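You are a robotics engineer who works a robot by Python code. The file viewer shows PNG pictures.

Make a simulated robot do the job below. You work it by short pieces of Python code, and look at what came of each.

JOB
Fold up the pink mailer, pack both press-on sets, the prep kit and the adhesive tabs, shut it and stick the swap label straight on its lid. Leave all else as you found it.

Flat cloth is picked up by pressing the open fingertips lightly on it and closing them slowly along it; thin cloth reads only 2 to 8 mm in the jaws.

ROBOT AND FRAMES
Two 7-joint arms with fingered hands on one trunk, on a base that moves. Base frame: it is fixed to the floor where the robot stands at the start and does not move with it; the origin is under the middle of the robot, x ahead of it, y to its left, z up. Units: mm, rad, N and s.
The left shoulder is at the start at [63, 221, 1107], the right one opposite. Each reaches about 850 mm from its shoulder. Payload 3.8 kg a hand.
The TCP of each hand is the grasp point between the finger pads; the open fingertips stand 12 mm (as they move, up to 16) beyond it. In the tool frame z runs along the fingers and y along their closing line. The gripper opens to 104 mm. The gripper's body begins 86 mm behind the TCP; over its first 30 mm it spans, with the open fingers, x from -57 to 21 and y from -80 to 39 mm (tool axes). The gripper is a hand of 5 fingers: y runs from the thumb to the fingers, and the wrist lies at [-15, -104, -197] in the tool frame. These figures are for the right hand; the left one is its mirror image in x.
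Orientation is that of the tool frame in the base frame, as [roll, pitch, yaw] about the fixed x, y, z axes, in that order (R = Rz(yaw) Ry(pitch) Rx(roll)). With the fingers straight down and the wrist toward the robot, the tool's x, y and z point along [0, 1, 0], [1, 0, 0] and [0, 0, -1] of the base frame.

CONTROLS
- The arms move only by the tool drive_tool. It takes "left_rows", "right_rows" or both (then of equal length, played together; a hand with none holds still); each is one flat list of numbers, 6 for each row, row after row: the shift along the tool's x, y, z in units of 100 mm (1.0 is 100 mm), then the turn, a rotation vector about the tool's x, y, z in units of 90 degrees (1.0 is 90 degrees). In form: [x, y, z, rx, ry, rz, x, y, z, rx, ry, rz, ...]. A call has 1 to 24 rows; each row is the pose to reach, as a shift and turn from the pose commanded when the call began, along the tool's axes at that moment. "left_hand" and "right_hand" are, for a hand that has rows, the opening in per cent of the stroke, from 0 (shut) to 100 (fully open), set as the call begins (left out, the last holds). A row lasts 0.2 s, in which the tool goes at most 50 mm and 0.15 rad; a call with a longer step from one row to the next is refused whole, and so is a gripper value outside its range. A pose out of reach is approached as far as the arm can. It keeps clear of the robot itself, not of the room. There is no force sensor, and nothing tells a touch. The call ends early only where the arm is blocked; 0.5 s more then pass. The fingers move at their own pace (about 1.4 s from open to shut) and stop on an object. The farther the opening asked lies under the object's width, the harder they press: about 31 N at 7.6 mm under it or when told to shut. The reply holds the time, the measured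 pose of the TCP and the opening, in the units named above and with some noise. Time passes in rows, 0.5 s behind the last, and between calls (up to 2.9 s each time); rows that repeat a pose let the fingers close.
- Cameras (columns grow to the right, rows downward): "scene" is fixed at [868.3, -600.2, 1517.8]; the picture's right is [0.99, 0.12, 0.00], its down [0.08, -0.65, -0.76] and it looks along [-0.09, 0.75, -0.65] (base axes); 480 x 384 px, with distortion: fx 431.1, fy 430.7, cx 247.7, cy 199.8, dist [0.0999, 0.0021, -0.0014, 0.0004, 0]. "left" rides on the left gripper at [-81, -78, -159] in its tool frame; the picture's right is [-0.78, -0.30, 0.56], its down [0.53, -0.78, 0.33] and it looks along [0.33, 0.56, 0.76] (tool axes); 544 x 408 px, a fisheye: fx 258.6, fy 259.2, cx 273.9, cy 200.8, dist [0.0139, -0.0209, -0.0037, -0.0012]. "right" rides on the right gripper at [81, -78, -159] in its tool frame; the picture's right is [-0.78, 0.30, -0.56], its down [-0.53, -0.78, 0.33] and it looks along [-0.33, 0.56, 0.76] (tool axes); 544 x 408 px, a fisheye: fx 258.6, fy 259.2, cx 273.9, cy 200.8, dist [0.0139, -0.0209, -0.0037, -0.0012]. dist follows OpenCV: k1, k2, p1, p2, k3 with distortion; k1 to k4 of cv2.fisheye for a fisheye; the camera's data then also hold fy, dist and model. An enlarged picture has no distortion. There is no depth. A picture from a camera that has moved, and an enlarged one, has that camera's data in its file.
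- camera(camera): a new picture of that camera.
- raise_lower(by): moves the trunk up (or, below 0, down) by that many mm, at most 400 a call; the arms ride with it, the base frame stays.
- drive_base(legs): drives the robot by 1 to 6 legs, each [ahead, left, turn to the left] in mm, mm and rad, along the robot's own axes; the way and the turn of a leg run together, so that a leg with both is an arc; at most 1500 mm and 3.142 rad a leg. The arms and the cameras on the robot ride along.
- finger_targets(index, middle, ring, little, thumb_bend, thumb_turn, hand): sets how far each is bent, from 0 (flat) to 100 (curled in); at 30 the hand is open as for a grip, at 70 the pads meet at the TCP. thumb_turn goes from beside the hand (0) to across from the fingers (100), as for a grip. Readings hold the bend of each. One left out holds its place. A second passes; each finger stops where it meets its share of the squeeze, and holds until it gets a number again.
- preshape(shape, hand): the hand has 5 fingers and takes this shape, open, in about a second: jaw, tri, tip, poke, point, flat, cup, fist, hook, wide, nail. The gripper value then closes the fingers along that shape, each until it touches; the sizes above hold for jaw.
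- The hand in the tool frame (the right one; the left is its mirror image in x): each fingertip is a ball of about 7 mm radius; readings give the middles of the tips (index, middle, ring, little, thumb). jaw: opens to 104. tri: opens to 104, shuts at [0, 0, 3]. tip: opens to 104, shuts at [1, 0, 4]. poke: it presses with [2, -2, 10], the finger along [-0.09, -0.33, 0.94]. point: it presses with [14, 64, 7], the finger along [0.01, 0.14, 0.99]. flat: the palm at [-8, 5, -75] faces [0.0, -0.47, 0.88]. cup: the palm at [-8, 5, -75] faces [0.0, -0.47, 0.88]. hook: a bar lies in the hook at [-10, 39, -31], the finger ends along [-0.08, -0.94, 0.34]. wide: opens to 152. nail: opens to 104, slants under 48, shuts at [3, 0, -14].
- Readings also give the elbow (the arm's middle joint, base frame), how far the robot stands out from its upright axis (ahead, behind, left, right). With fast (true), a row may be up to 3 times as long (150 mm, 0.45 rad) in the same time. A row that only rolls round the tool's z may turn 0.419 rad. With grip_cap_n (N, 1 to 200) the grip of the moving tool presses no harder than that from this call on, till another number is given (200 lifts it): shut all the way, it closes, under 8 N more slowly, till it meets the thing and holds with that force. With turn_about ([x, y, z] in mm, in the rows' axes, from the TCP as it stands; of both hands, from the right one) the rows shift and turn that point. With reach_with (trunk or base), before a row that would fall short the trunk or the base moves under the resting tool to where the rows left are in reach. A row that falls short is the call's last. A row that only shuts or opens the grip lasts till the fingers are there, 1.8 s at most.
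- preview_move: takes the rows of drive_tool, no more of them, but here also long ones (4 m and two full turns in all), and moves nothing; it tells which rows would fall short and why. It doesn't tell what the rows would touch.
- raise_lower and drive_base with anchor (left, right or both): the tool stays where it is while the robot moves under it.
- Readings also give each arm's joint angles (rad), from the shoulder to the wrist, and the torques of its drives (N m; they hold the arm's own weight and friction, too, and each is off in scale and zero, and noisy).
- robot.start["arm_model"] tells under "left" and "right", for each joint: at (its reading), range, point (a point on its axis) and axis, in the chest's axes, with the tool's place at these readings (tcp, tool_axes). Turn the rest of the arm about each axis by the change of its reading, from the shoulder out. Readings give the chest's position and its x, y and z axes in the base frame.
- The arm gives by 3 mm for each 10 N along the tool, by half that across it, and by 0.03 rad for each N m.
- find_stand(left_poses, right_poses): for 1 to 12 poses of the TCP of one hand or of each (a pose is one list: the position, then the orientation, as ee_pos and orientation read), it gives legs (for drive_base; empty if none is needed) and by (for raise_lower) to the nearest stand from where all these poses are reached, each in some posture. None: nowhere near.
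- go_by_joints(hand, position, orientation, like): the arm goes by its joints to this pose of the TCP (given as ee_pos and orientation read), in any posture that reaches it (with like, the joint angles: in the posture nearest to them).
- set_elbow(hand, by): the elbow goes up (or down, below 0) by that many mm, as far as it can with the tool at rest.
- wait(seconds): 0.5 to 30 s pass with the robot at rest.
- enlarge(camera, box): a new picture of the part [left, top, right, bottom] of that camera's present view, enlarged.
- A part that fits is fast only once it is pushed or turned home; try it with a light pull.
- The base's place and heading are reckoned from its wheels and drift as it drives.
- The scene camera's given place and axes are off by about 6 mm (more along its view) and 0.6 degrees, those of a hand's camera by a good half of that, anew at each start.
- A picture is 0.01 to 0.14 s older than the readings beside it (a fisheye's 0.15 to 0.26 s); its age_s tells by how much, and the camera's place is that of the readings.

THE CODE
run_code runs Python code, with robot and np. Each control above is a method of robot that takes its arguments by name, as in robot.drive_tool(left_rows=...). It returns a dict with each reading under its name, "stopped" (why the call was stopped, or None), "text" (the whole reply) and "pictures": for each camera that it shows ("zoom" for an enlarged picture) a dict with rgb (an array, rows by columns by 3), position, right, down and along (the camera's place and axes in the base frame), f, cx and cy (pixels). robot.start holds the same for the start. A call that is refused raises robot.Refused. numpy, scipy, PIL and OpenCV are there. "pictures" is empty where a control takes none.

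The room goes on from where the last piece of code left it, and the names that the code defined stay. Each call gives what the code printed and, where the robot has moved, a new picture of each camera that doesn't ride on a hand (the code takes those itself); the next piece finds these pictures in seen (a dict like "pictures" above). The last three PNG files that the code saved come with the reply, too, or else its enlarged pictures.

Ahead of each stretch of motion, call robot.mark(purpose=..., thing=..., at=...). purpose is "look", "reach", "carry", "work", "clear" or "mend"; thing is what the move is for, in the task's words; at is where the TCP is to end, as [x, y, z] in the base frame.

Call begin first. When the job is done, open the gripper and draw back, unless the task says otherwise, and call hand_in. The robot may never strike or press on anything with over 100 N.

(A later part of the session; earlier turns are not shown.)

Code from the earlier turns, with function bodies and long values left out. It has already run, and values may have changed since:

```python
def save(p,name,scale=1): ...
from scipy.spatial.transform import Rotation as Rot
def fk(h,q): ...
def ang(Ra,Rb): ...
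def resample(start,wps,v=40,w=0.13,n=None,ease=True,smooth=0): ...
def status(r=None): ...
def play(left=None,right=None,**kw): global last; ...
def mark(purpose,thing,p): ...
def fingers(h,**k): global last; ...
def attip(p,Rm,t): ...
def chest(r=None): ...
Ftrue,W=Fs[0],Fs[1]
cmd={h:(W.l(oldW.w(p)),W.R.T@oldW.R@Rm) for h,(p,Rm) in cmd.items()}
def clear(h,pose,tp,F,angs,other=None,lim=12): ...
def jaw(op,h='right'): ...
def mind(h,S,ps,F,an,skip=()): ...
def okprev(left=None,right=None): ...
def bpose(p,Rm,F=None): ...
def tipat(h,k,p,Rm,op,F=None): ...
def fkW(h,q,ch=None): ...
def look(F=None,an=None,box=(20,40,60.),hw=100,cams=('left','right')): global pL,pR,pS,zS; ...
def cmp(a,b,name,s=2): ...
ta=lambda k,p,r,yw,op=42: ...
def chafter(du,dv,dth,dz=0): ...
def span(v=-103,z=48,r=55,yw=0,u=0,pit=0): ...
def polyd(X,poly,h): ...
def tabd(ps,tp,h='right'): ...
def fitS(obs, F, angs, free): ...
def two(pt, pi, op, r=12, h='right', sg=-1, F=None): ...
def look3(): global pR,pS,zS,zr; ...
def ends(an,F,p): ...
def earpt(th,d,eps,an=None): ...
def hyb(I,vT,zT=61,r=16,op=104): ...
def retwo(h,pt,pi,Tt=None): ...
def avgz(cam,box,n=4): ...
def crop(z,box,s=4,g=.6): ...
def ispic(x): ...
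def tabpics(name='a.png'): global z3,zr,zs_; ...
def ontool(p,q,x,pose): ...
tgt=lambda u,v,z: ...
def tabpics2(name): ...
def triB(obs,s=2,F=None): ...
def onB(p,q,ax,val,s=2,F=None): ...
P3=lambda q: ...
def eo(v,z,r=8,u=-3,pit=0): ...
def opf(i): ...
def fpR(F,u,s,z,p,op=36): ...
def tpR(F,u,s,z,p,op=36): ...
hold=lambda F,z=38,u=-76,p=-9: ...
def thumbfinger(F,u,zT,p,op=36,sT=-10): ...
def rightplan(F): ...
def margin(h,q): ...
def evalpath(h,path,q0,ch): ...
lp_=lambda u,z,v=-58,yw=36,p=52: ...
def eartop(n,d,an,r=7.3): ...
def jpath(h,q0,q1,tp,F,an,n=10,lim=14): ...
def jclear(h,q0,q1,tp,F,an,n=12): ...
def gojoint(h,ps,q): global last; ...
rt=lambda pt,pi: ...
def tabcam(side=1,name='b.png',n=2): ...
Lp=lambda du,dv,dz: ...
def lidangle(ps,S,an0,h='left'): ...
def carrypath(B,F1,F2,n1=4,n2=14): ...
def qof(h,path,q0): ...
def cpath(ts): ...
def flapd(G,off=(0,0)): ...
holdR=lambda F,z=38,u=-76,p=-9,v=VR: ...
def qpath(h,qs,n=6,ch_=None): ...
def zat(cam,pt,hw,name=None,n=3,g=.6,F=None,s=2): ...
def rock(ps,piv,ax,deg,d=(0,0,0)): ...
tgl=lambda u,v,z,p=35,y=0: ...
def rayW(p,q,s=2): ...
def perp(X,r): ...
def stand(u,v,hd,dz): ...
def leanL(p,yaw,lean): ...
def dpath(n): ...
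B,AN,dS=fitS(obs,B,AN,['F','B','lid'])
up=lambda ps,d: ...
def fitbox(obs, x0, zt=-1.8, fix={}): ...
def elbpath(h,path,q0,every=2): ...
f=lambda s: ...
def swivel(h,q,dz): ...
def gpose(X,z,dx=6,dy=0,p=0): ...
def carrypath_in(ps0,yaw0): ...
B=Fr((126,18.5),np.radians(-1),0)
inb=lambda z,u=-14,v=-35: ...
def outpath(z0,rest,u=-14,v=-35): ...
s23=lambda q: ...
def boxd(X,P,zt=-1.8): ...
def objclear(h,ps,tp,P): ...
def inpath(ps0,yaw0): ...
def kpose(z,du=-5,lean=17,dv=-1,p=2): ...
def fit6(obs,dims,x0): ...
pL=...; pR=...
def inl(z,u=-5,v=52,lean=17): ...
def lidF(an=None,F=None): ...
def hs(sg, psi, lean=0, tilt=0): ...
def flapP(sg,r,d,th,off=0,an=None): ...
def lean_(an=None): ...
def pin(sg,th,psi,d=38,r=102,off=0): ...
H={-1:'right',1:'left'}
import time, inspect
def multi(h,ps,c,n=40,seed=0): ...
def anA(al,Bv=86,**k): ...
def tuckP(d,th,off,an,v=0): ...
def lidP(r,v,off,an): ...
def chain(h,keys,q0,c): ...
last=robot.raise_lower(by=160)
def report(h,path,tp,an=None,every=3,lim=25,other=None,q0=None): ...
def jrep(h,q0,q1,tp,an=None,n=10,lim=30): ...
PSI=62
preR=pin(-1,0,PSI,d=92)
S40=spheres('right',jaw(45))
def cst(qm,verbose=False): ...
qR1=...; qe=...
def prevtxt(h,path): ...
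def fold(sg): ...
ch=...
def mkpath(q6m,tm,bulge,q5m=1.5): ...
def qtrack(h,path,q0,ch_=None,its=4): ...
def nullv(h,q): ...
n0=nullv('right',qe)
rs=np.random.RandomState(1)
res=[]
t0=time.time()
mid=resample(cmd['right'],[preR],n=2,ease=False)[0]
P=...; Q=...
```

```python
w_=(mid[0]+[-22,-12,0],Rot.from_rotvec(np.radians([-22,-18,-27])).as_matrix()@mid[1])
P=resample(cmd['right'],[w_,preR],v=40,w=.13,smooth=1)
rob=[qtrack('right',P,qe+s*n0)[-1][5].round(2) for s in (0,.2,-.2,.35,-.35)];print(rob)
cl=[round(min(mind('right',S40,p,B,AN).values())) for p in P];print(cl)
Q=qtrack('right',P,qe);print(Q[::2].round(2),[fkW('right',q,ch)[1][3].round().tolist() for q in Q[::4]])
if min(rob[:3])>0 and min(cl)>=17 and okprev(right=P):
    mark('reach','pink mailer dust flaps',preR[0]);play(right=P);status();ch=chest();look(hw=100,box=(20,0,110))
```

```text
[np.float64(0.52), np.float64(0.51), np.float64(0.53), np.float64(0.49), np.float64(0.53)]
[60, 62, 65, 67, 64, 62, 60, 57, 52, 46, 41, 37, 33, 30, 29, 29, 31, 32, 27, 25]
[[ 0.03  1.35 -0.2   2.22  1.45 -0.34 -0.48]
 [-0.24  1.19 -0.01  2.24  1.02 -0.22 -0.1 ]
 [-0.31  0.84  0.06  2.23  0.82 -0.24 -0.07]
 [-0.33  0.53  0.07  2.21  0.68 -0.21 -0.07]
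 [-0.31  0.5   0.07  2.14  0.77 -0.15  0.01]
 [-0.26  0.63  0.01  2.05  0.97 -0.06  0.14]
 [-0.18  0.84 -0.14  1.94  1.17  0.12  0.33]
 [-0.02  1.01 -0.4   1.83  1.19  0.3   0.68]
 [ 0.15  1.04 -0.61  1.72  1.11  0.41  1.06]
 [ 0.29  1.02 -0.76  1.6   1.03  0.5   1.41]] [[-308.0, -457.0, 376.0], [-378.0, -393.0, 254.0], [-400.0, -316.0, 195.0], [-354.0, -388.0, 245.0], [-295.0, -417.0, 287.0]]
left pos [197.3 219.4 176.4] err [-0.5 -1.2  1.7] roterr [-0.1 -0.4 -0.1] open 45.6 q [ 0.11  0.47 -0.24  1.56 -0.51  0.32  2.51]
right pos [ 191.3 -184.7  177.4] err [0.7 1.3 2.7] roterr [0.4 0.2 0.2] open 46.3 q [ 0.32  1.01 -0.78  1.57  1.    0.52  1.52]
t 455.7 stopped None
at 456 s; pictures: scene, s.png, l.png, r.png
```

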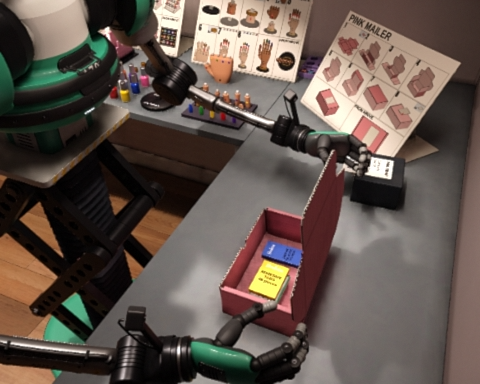

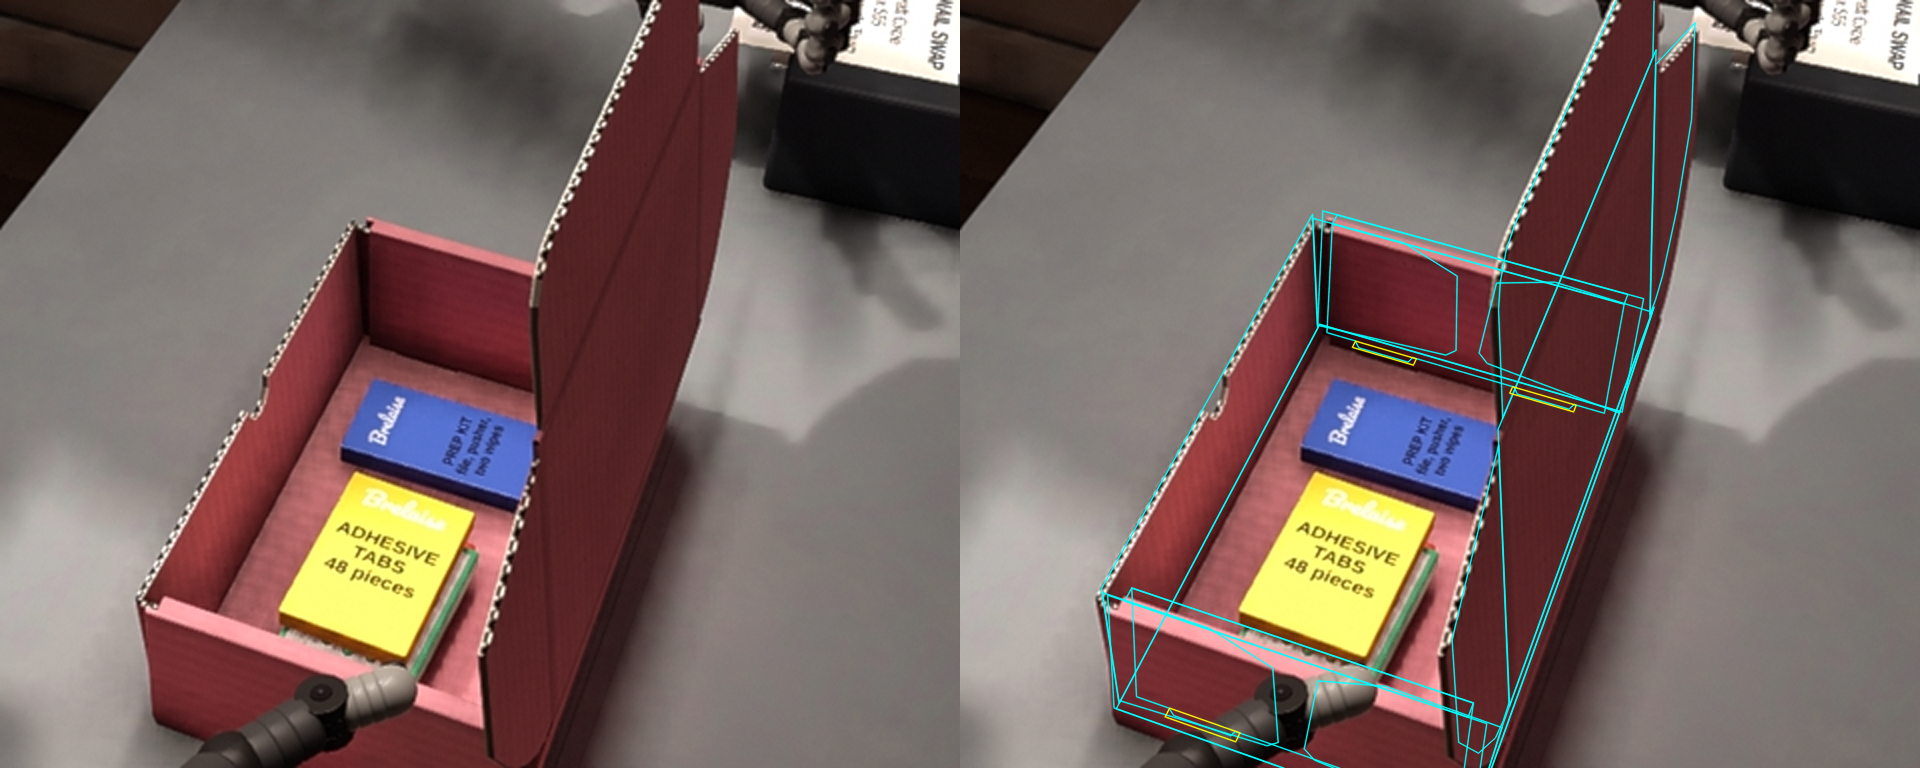

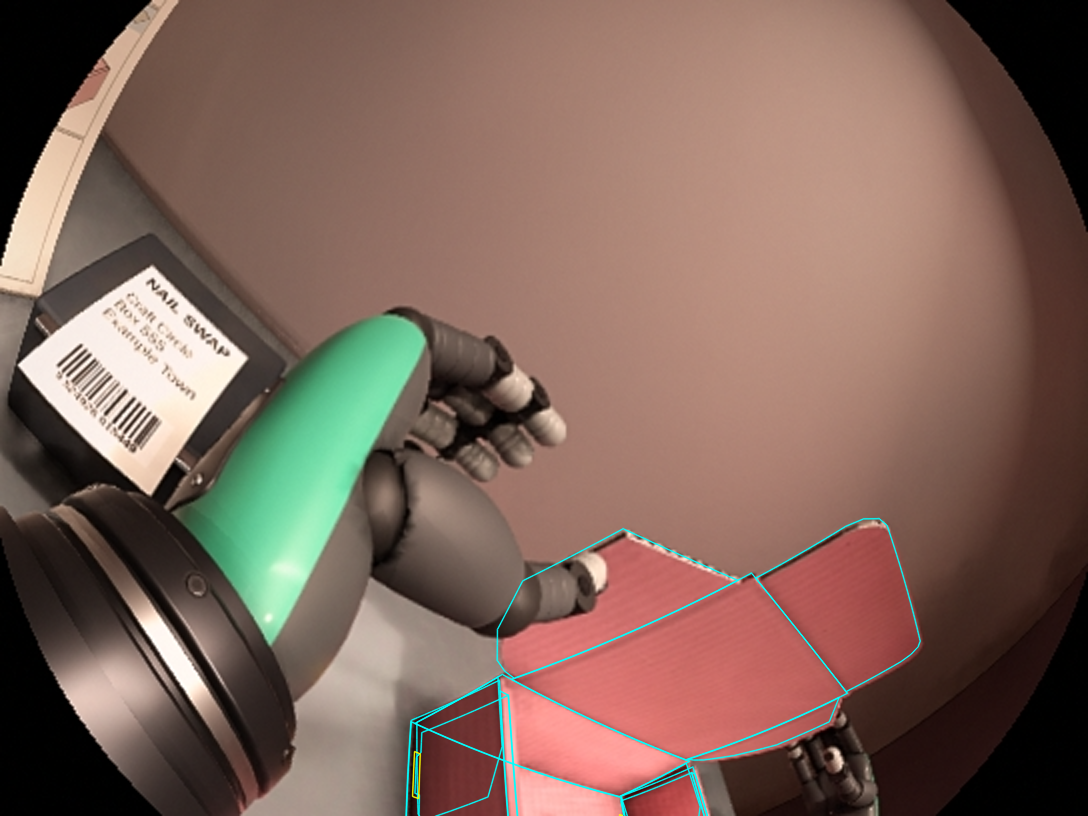

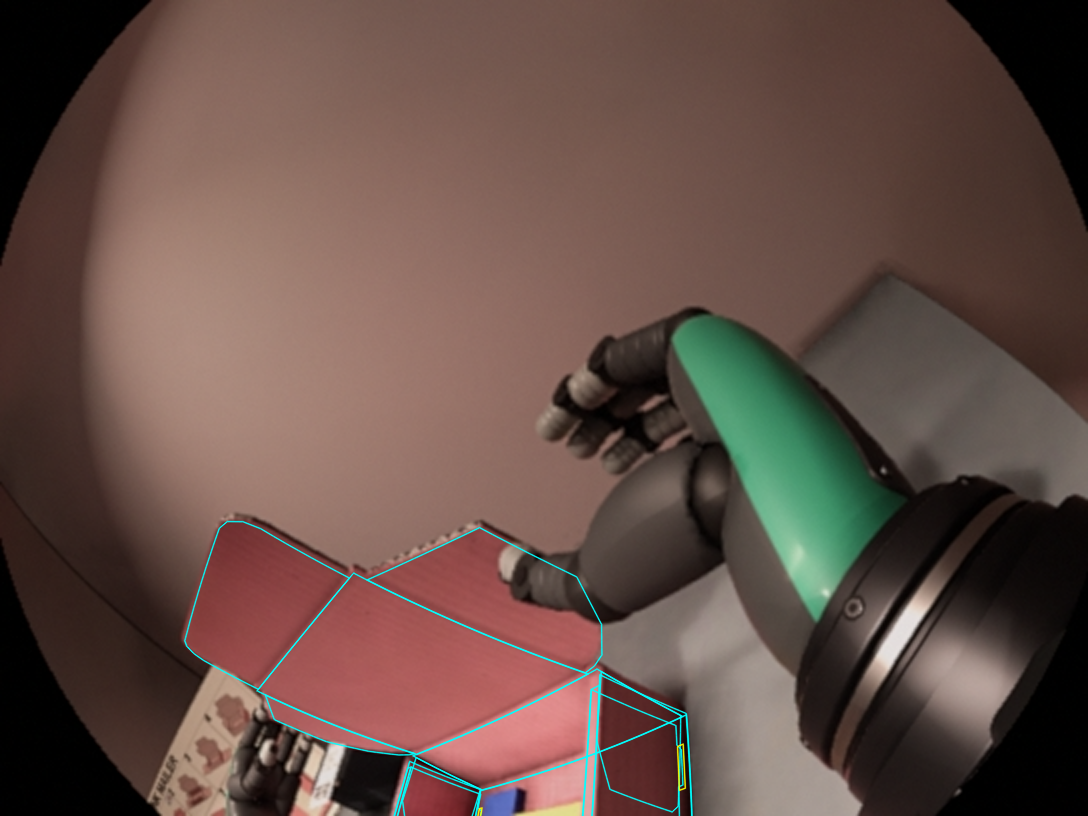

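```python
def foldpath(sg,start):
    return resample(start,[pin(sg,0,PSI,d=40),pin(sg,28,42,d=40),pin(sg,55,22,d=40),tipat(H[sg],0,flapP(sg,108,38,100,8,anA(42)),hs(sg,45),0)],v=20,w=.1)
print(H)
qL=np.array(last['left_joint angles']);qR=np.array(last['right_joint angles'])
print(qtrack('left',foldpath(1,cmd['left']),qL)[::3].round(2))
qL2=swivel('left',qL,85)
print(qtrack('left',foldpath(1,cmd['left']),qL2)[::3].round(2))
print(qtrack('right',foldpath(-1,cmd['right']),qR)[::3].round(2))
```

```text
{-1: 'right', 1: 'left'}
[[ 0.11  0.46 -0.25  1.56 -0.52  0.3   2.5 ]
 [ 0.06  0.31 -0.25  1.63 -0.57  0.18  2.41]
 [-0.11 -0.11 -0.07  1.75 -0.7   0.12  2.14]
 [-0.18 -0.69  0.16  1.73 -0.81  0.32  1.78]
 [-0.31 -0.49  0.02  1.8  -0.83  0.24  1.95]
 [-0.37 -0.15 -0.12  1.84 -0.79  0.17  2.17]]
[[-305, 396, 184], [-303, 404, 188], [-301, 411, 193], [-299, 418, 197], [-297, 424, 201], [-294, 430, 206], [-291, 436, 211], [-288, 442, 216], [-285, 448, 221], [-281, 454, 227], [-277, 460, 234], [-272, 466, 242], [-266, 472, 250], [-260, 478, 259], [-253, 483, 269]] [ 0.48  0.9  -0.96  1.56  1.12  0.49  1.34]
[[ 0.47  0.88 -0.95  1.56  1.13  0.47  1.3 ]
 [ 0.32  0.71 -0.77  1.63  1.32  0.39  0.93]
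 [ 0.07  0.46 -0.56  1.75  1.6   0.5   0.34]
 [ 0.01  0.23 -0.57  1.73  1.58  0.77  0.14]
 [-0.07  0.34 -0.6   1.8   1.59  0.69  0.19]
 [-0.12  0.49 -0.64  1.84  1.57  0.55  0.32]]
[[ 0.3   0.99 -0.77  1.58  1.01  0.5   1.47]
 [ 0.16  0.81 -0.6   1.67  1.17  0.39  1.12]
 [-0.1   0.43 -0.3   1.8   1.44  0.36  0.47]
 [-0.15  0.15 -0.3   1.82  1.45  0.57  0.2 ]
 [-0.26  0.26 -0.32  1.88  1.44  0.5   0.27]
 [-0.31  0.45 -0.37  1.9   1.38  0.41  0.48]]
at 456 s; pictures: none, as the robot has not moved
```

```python
mark('reach','pink mailer dust flaps',cmd['left'][0])
last=robot.set_elbow(hand='left',by=85);print(last['stopped'],last['text'].split('\n')[0]);status();ch=chest()
print(W.l(last['left_elbow']).round(),last['left_fingertips'],last['right_fingertips'])
for d in (70,55,40):
    for sg in (-1,1): print(d,sg,clear(H[sg],pin(sg,0,PSI,d=d),last[H[sg]+'_fingertips'],B,AN,lim=20))
for op in (30,20,12,6,2): print(op,clear('right',pin(-1,0,PSI,d=40),jaw(op),B,AN,lim=10))
```

```text
None clock: 457.6
left pos [199.5 220.3 176. ] err [ 1.8 -0.3  1.3] roterr [-0.  -0.4  0.2] open 45.6 q [ 0.44  0.88 -0.91  1.56  1.07  0.47  1.36]
right pos [ 191.4 -184.5  176.9] err [0.8 1.5 2.2] roterr [0.1 0.2 0.3] open 46.3 q [ 0.31  1.01 -0.78  1.57  0.99  0.52  1.51]
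t 457.6 stopped None
[-257.  482.  263.] [[-5.9, 28.4, 4.3], [10.9, 28.4, 3.9], [27.3, 30.1, 1.3], [42.1, 31.6, -12.5], [-0.1, -29.5, 3.0]] [[6.2, 29.0, 3.4], [-11.1, 29.5, 3.9], [-26.6, 29.9, 1.1], [-43.4, 32.2, -12.2], [0.4, -30.4, 2.1]]
70 -1 
70 1 dL/thumb:19
55 -1 dR/index:15 dR/middle:16 dR/ring:16 dR/little:20
55 1 dL/index:16 dL/middle:16 dL/ring:17 dL/thumb:18 dL/little:20
40 -1 dR/little:11 dR/index:13 dR/ring:14 dR/middle:15 dR/thumb:20
40 1 dL/little:11 dL/index:13 dL/middle:15 dL/ring:16 dL/thumb:18
30 dR/little:4 dR/index:7 dR/ring:8 dR/middle:10
20 dR/little:-1 dR/index:3 dR/ring:4 dR/middle:5 dR/thumb:8
12 dR/little:-4 dR/index:-1 dR/ring:0 dR/middle:2 dR/thumb:5
6 dR/little:-7 dR/index:-3 dR/ring:-2 dR/middle:-1 dR/thumb:2
2 dR/little:-8 dR/index:-5 dR/ring:-4 dR/middle:-3 dR/thumb:1
at 458 s; pictures: scene
```

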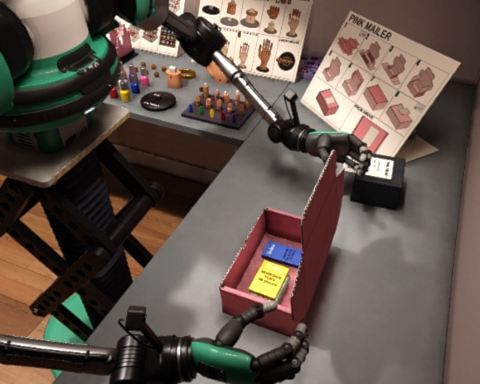

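```python
def both(fn,n=None,**k):
    o={sg:resample(cmd[H[sg]],fn(sg),**k) for sg in (-1,1)};N=n or max(len(p) for p in o.values())
    k={a:b for a,b in k.items() if a not in('v','w')}
    return resample(cmd['left'],fn(1),n=N,**k),resample(cmd['right'],fn(-1),n=N,**k)
def adj(ps,d): return (ps[0]+np.array(d,float),ps[1])
OFF={1:np.array([-1.,0,-1]),-1:np.array([.5,-1,-1.5])}
pl,pr=both(lambda sg:[adj(pin(sg,0,PSI,d=40,off=1.5),OFF[sg])],v=16)
if okprev(pl,pr):
    mark('reach','pink mailer dust flaps',pr[-1][0]);play(pl,pr)
    last=robot.drive_tool(left_rows=[0.]*6,right_rows=[0.]*6,left_hand=0,right_hand=0,grip_cap_n=22)
    status();print(last['left_fingertips'],last['right_fingertips']);look(hw=100,box=(20,0,110))
```

```text
left pos [197.8 166.6 176.6] err [ 0.5 -2.   2.7] roterr [-0.2 -0.4 -0.1] open 1.3 q [ 0.39  0.75 -0.83  1.59  1.13  0.38  1.17]
right pos [ 194.2 -135.2  175. ] err [ 0.7 -0.2  1.6] roterr [0.1 0.2 0.3] open 1.9 q [ 0.28  0.89 -0.72  1.61  1.05  0.42  1.34]
t 461.5 stopped None
[[-5.5, 5.4, 4.1], [10.8, 5.0, 4.1], [28.5, 5.3, -0.2], [43.0, 8.3, -11.3], [-0.1, -14.8, 3.0]] [[6.4, 3.9, 3.9], [-10.9, 5.2, 3.3], [-27.2, 3.3, -0.1], [-41.8, 9.1, -12.0], [-0.6, -14.4, 2.5]]
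at 462 s; pictures: scene, s.png, l.png, r.png
```

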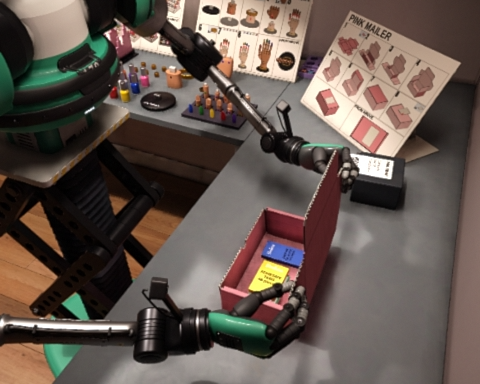

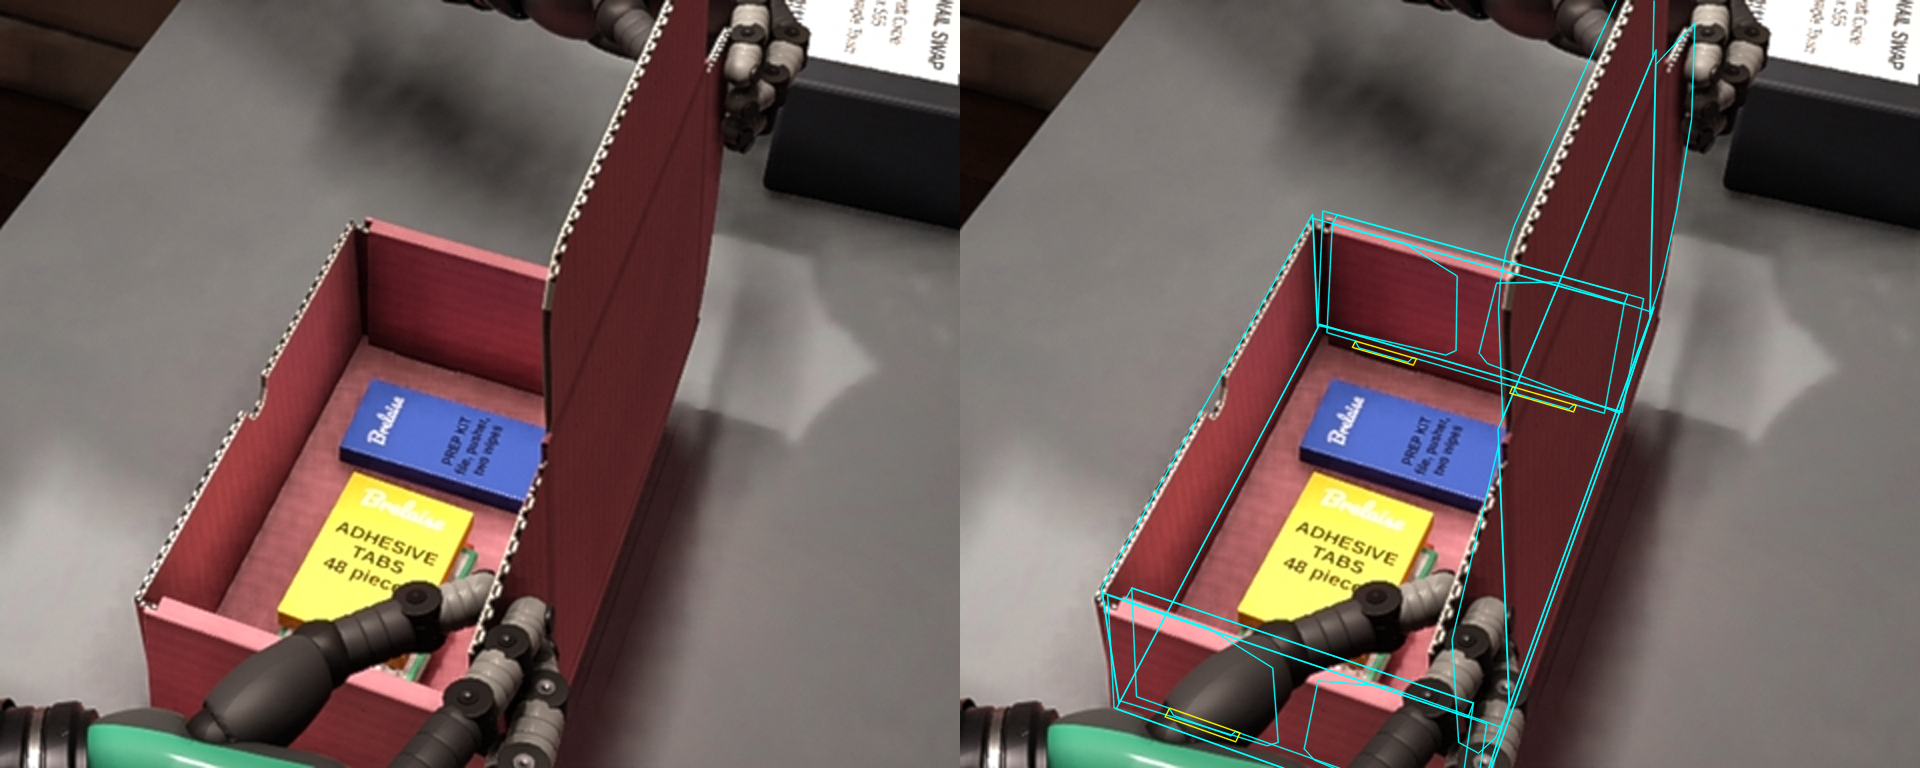

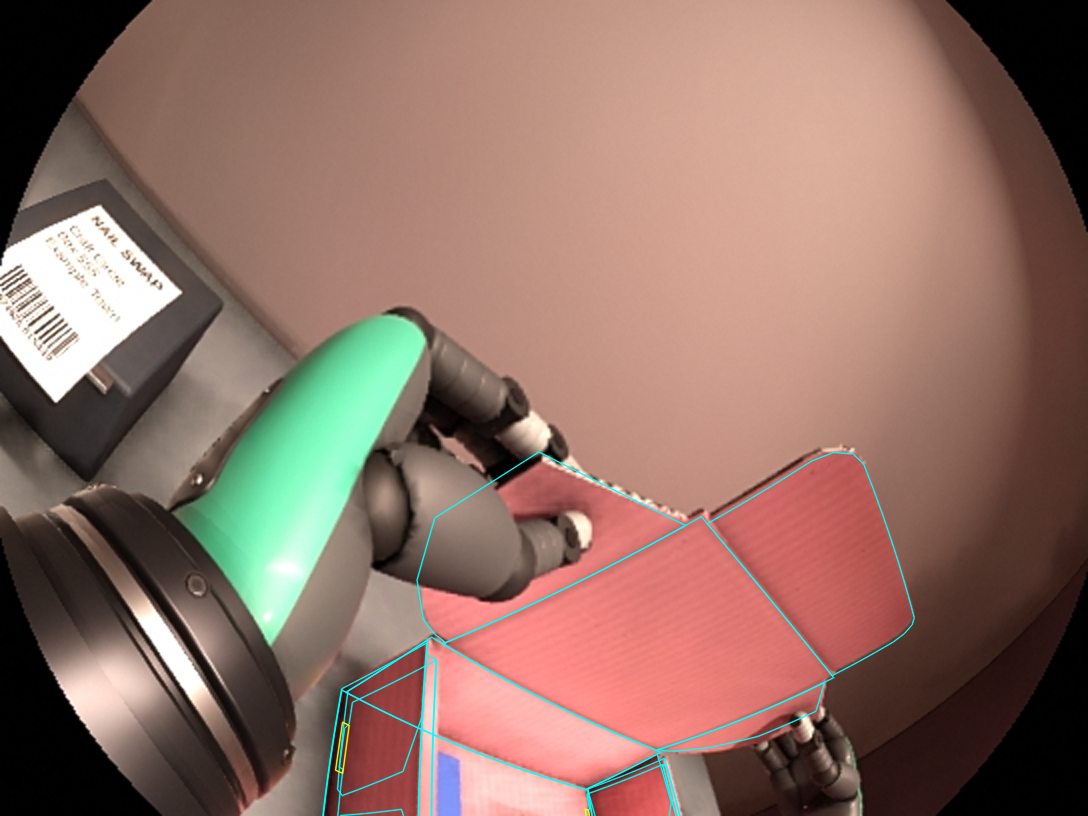

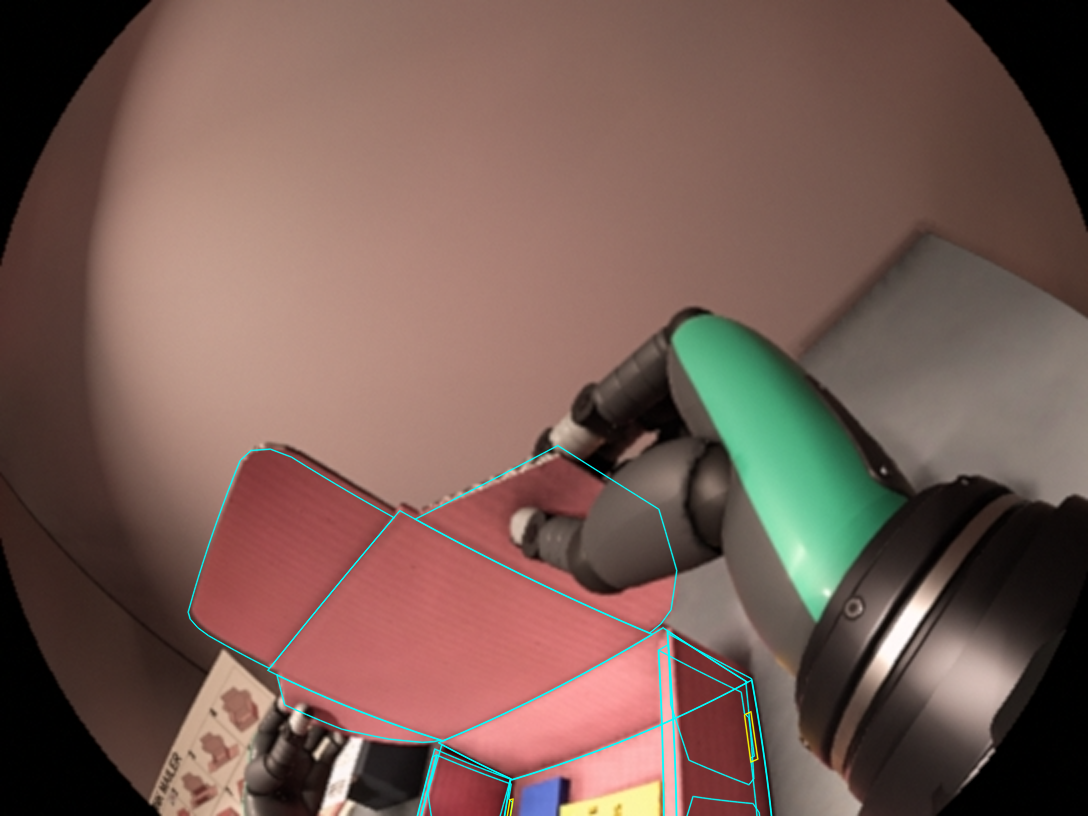

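```python
PT=np.array([0,-4.5,3.5])
def toflap(sg,X,an):
    o,Rm=lidF(an);l=(B.l(X)-o)@Rm;a=sg*l[1]-108;return round(l[0],1),round(np.hypot(a,l[2]),1),round(np.degrees(np.arctan2(l[2],a)),1)
a0={**AN,'lid':10.3}
for sg in (-1,1):
    p,Rm=cmd[H[sg]];print(toflap(sg,p+Rm@PT,a0))
def pin2(sg,th,psi,an,d,r):
    return bpose(*attip(flapP(sg,r,d,th,0,an),hs(sg,psi,lean_(AN)),PT))
def arc(sg):
    p,Rm=cmd[H[sg]];r,d,th=toflap(sg,p+Rm@PT,a0)
    return [pin2(sg,th+(56-th)*t,PSI+(19-PSI)*t,{**AN,'lid':10.3+3*t},d,r) for t in np.linspace(0,1,9)[1:]]
pl,pr=both(arc,w=.085,v=12)
aE={**AN,'lid':13.3,'dL':55,'dR':55}
print(len(pl),clear('left',pl[-1],last['left_fingertips'],B,aE,other=('right',pr[-1],last['right_fingertips']),lim=20))
for h,p in (('left',pl),('right',pr)):
    q=qtrack(h,p,last[h+'_joint angles'])[-1];print(q.round(2),fkW(h,q,ch)[1][3:6].round().tolist())
if okprev(pl,pr):
    mark('work','pink mailer dust flaps',pr[-1][0]);play(pl,pr)
    status();print(last['left_fingertips'],last['right_fingertips']);look(an=aE,hw=100,box=(20,0,110))
```

```text
(np.float64(100.4), np.float64(39.4), np.float64(6.8))
(np.float64(101.0), np.float64(38.6), np.float64(9.2))
10 dL/little:-2 dL/ring:-1 dL/index:0 dL/middle:0 dL/thumb:2
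[-0.07  0.01 -0.45  1.69  1.37  0.73  0.15] [[-354.0, 260.0, 152.0], [-258.0, 215.0, 124.0], [-56.0, 122.0, 127.0]]
[-0.16  0.06 -0.3   1.79  1.39  0.66  0.18] [[-372.0, -181.0, 153.0], [-272.0, -149.0, 125.0], [-60.0, -79.0, 126.0]]
left pos [160.6 151.2 171.9] err [-1.5 -1.7  3.2] roterr [ 0.6 -0.5 -0.1] open 0.8 q [ 0.02  0.17 -0.6   1.7   1.54  0.9   0.12]
right pos [ 157.  -116.7  170.8] err [0.2 0.8 2.8] roterr [-0.1  0.3  0.2] open 0.0 q [-0.11  0.18 -0.39  1.81  1.53  0.77  0.13]
t 464.0 stopped None
[[-7.1, 2.5, 3.3], [10.7, 4.1, 3.2], [27.8, 3.7, -0.3], [41.9, 7.2, -12.5], [-0.4, -8.9, 1.4]] [[6.0, 1.2, 2.7], [-10.8, 3.1, 2.4], [-26.7, 2.7, 0.2], [-42.9, 6.6, -11.9], [-0.2, -11.1, 1.6]]
at 464 s; pictures: scene, s.png, l.png, r.png
```

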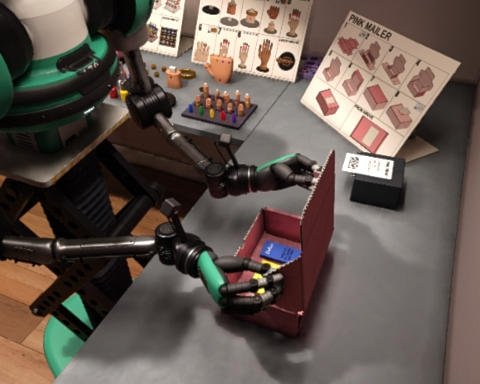

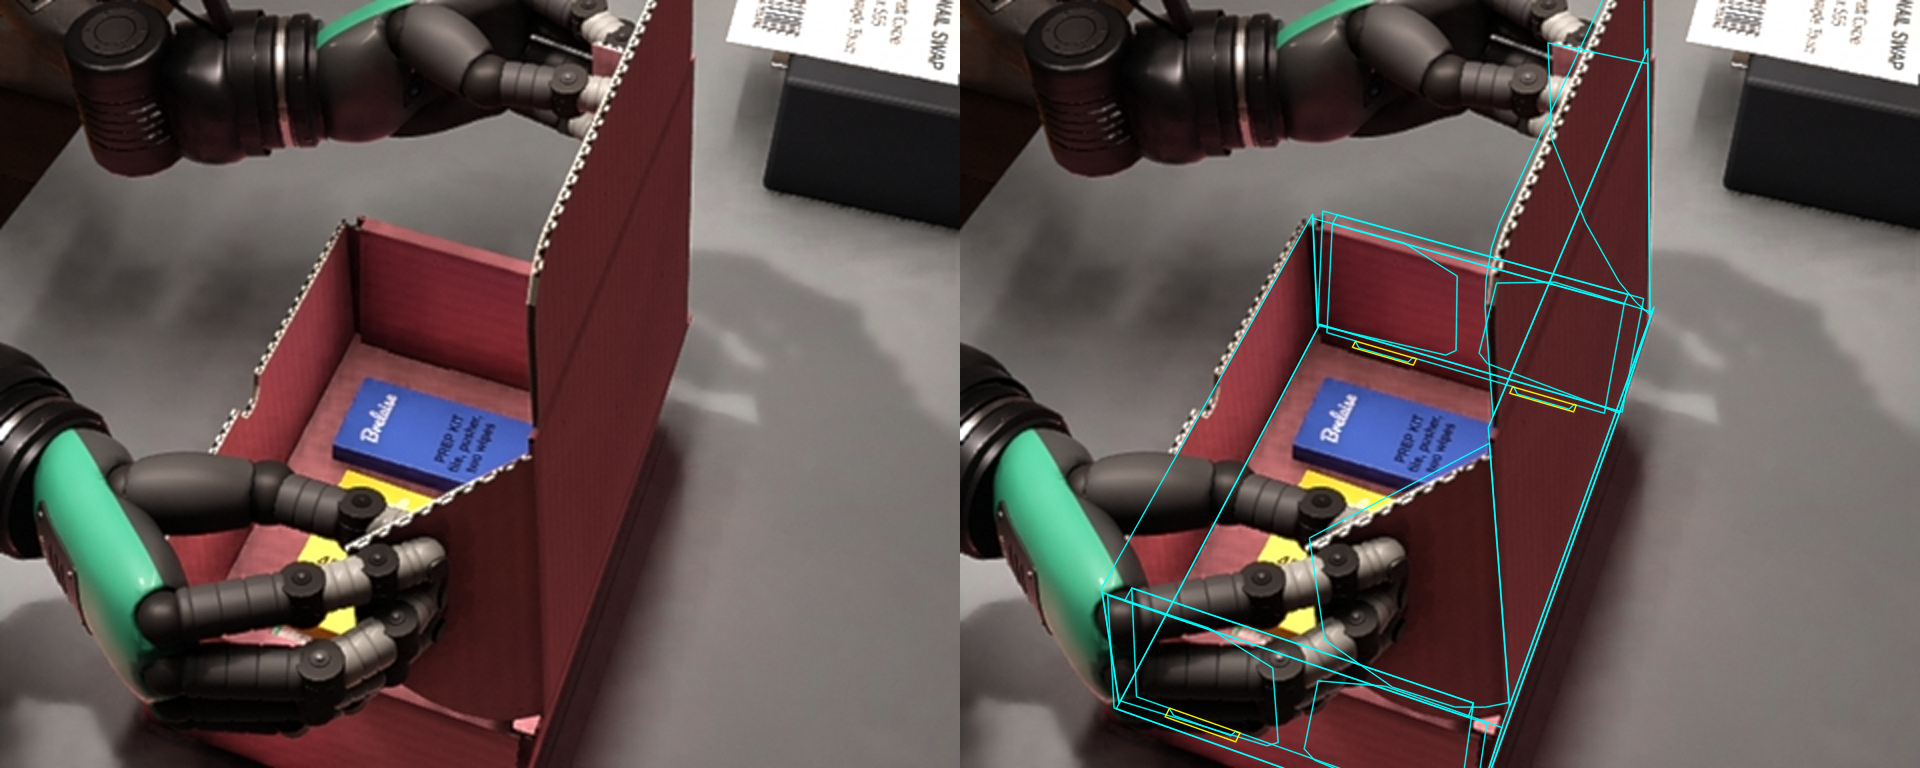

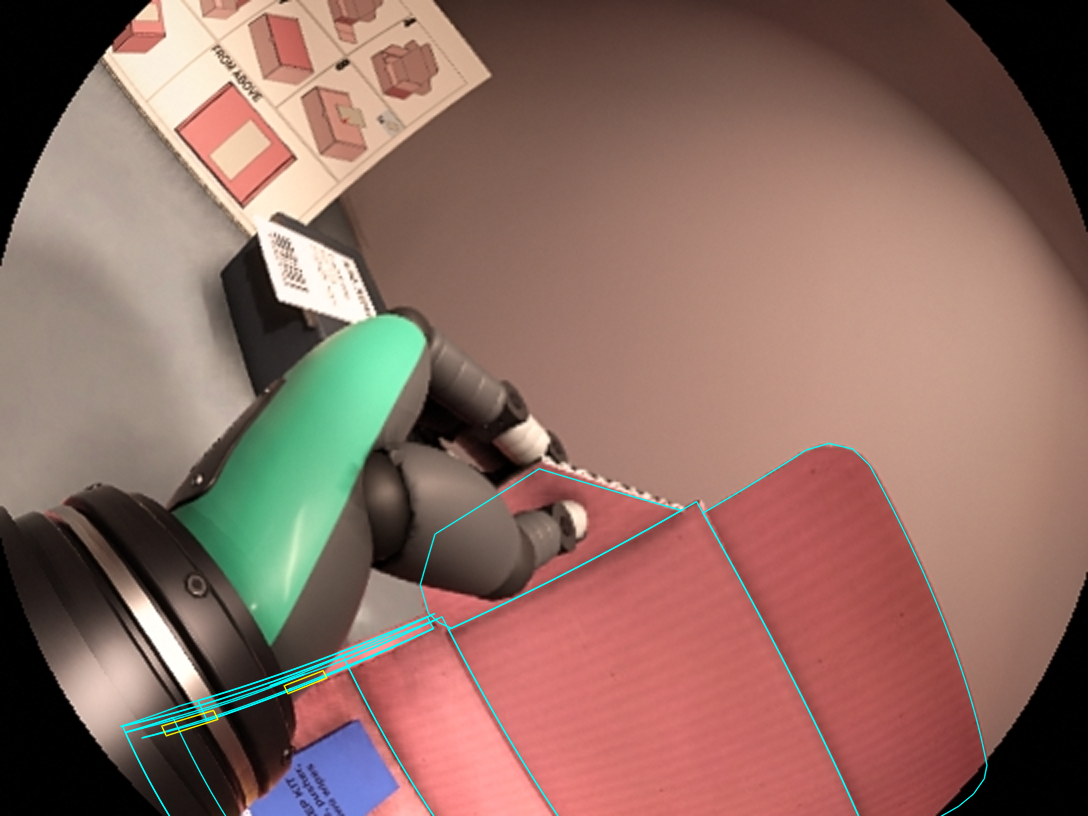

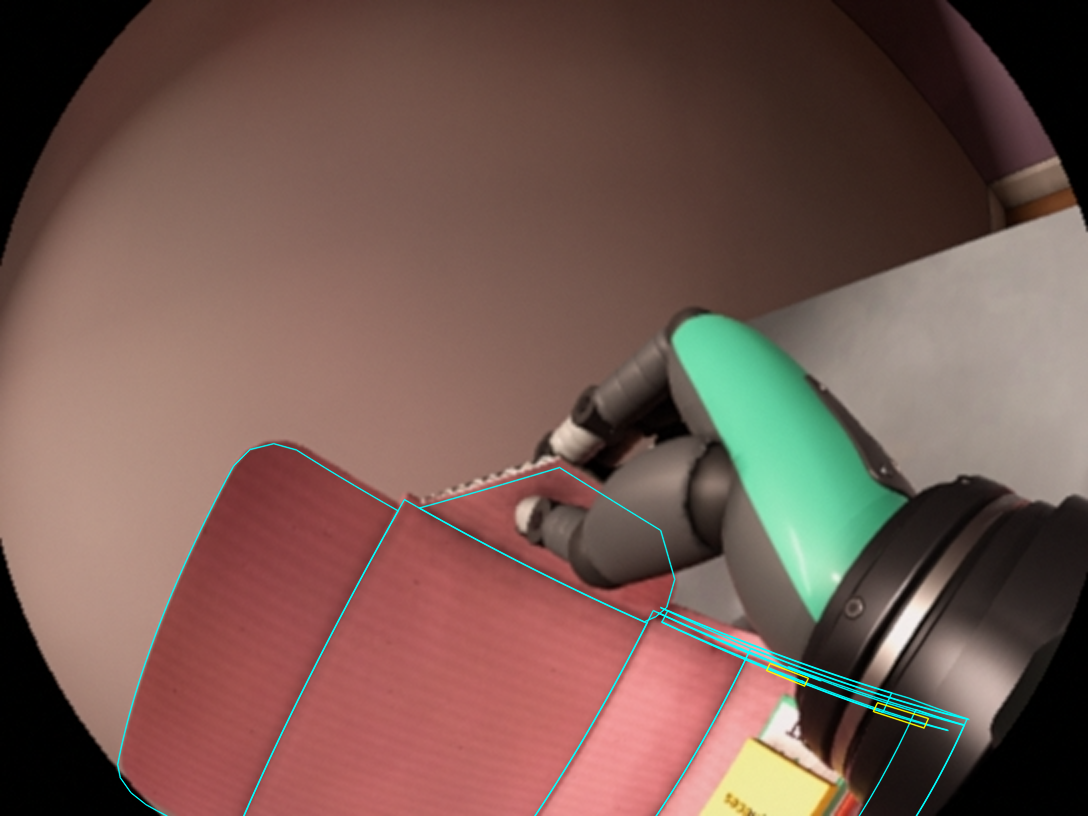

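```python
print(last['left_bend'],last['right_bend'])
mark('work','pink mailer dust flaps',cmd['right'][0])
fingers('right',thumb_bend=36,ring=38,little=34);fingers('left',thumb_bend=36,ring=38,little=34)
status();look(an=aE,hw=100,box=(20,0,110))
```

```text
[71.0, 71.0, 71.0, 70.0, 68.0, 100.0] [71.0, 72.0, 71.0, 71.0, 67.0, 100.0]
[71.0, 72.0, 47.0, 45.0, 36.0, 100.0] [[6.7, 2.4, 3.5], [-10.8, 3.1, 2.4], [-28.6, 35.8, 5.4], [-44.9, 41.8, -13.1], [-4.9, -50.7, 3.7]] None
[71.0, 71.0, 43.0, 47.0, 36.0, 100.0] [[-3.3, 4.4, 2.7], [10.9, 5.0, 1.8], [29.4, 41.1, 3.2], [45.3, 40.1, -12.3], [5.3, -50.0, 3.1]] None
left pos [161.  152.7 171.6] err [-1.1 -0.2  2.9] roterr [ 0.1 -0.3 -0. ] open 39.6 q [ 0.02  0.17 -0.6   1.7   1.55  0.89  0.12]
right pos [ 156.2 -117.6  170.5] err [-0.6 -0.1  2.5] roterr [0.2 0.3 0.2] open 38.5 q [-0.12  0.18 -0.39  1.81  1.53  0.77  0.13]
t 466.7 stopped None
at 467 s; pictures: scene, s.png, l.png, r.png
```

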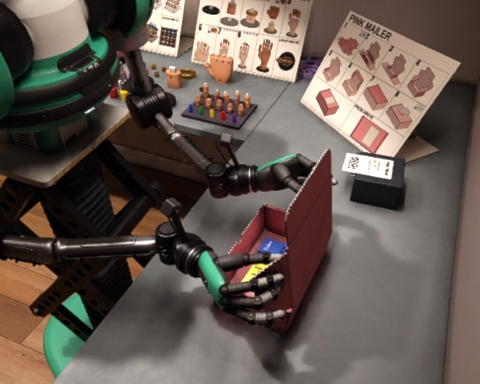

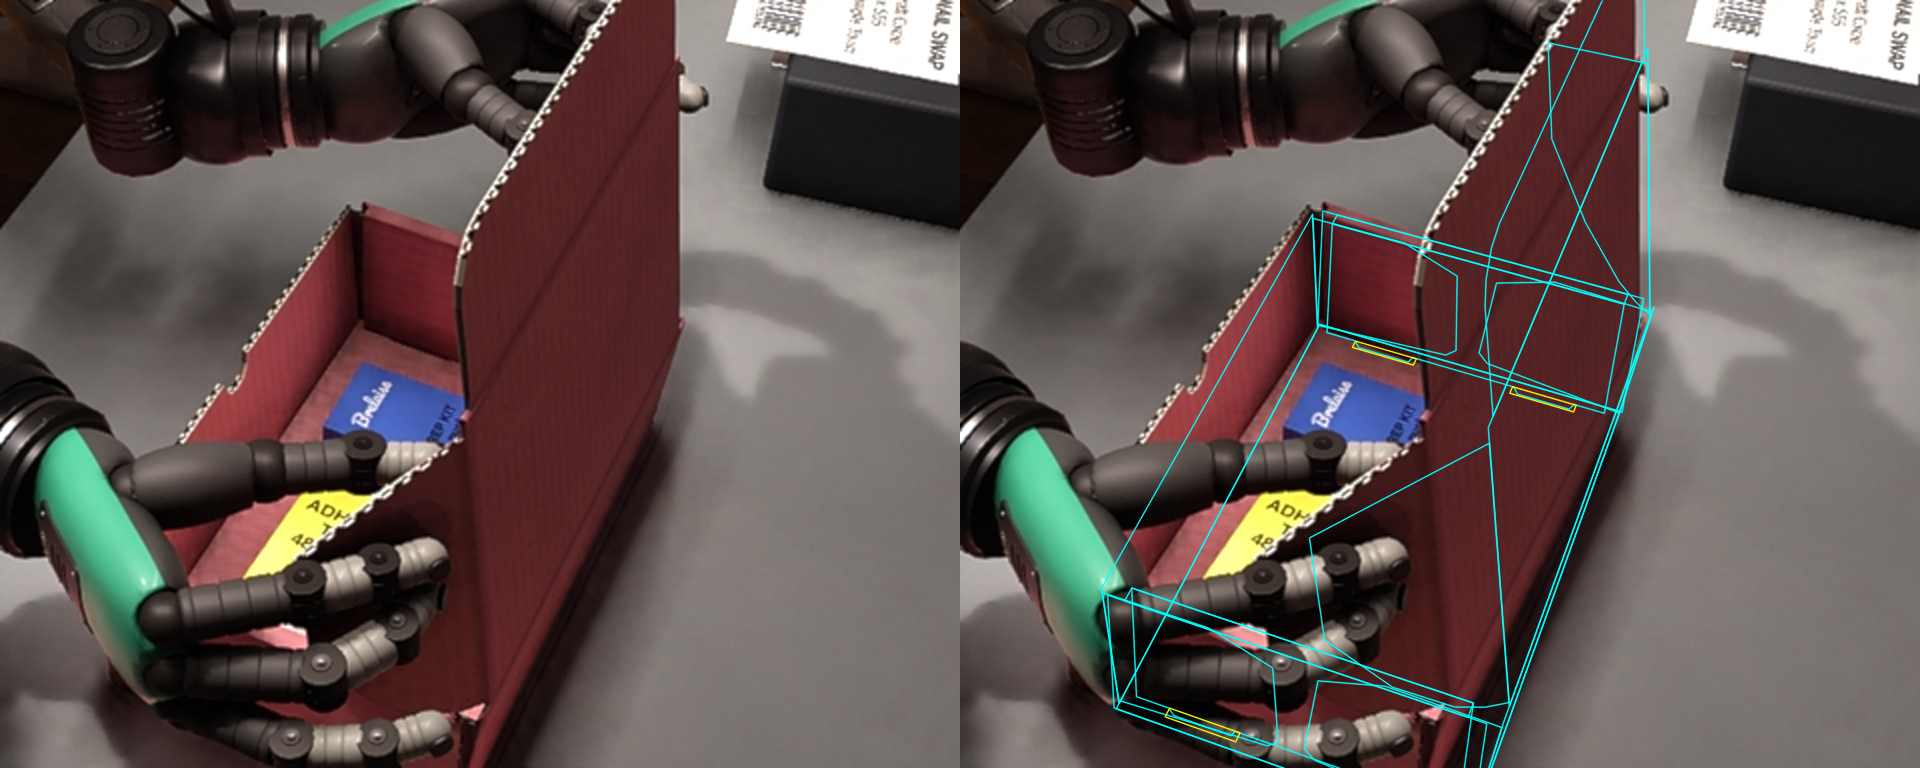

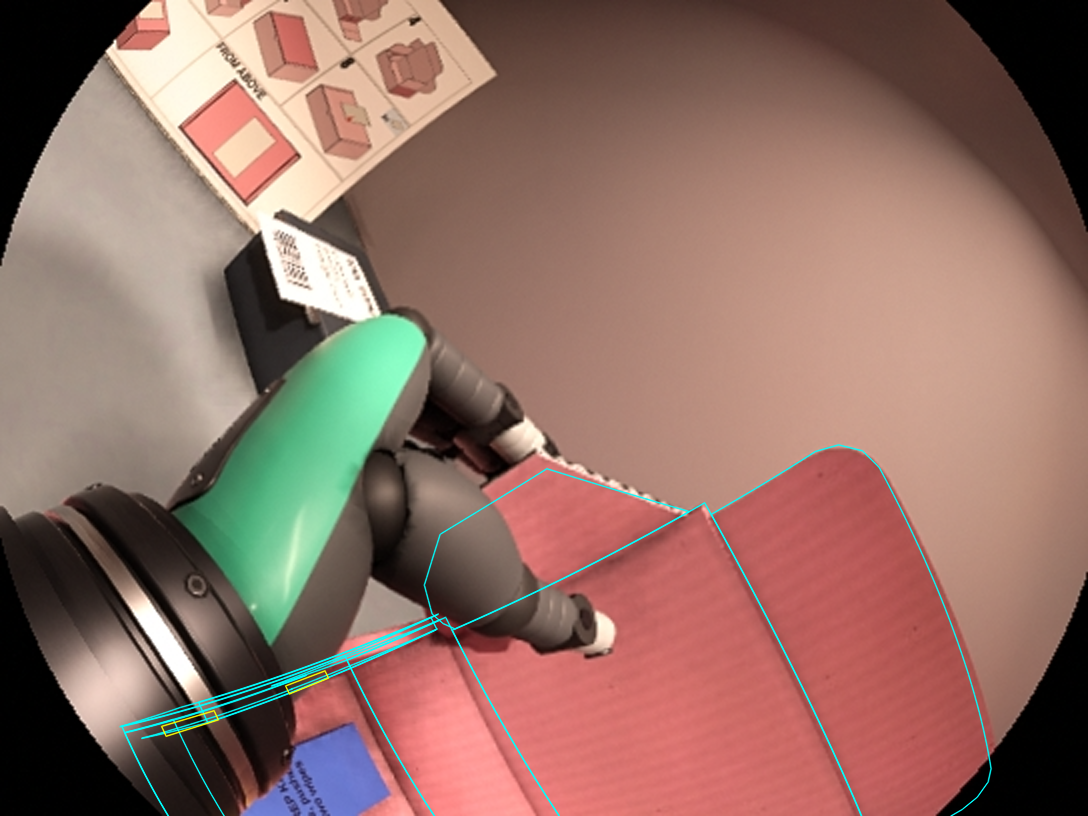

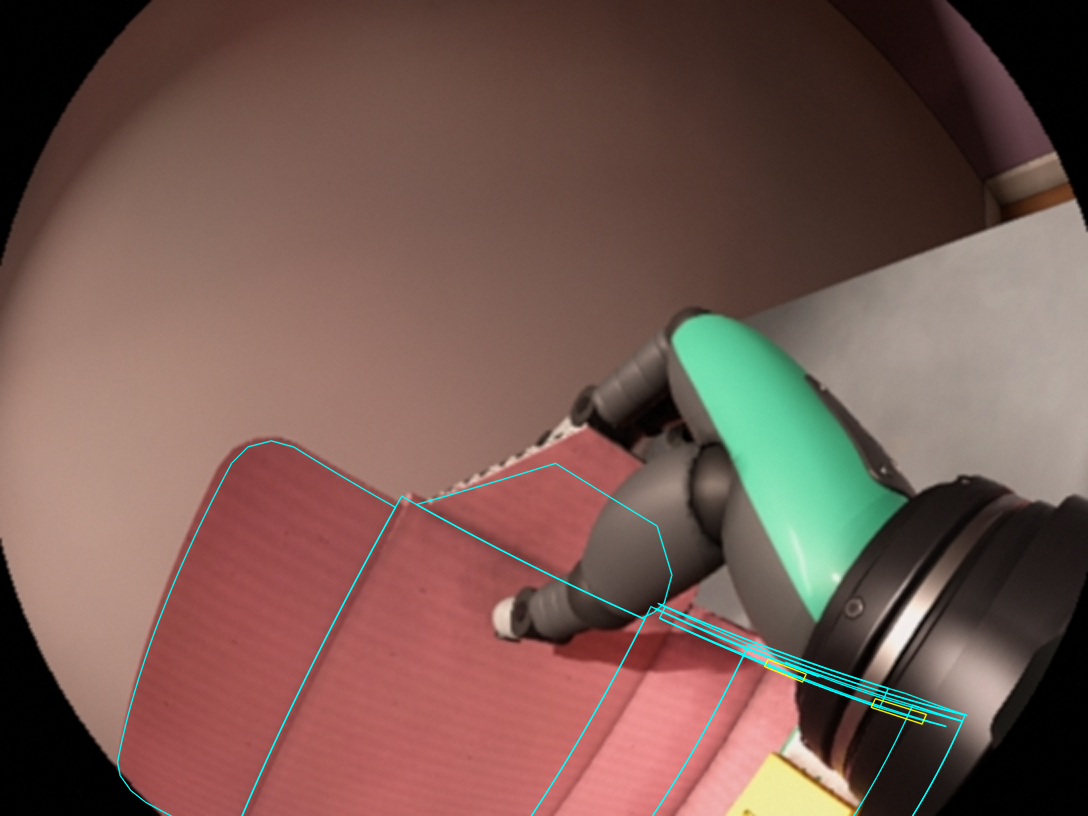

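```python
zA=zat('scene',(10,0,120),120,'a.png',n=5,g=.6)
save(pL,'l.png',2);save(pR,'r.png',2)
```

```text
at 467 s; pictures: a.png, l.png, r.png
```

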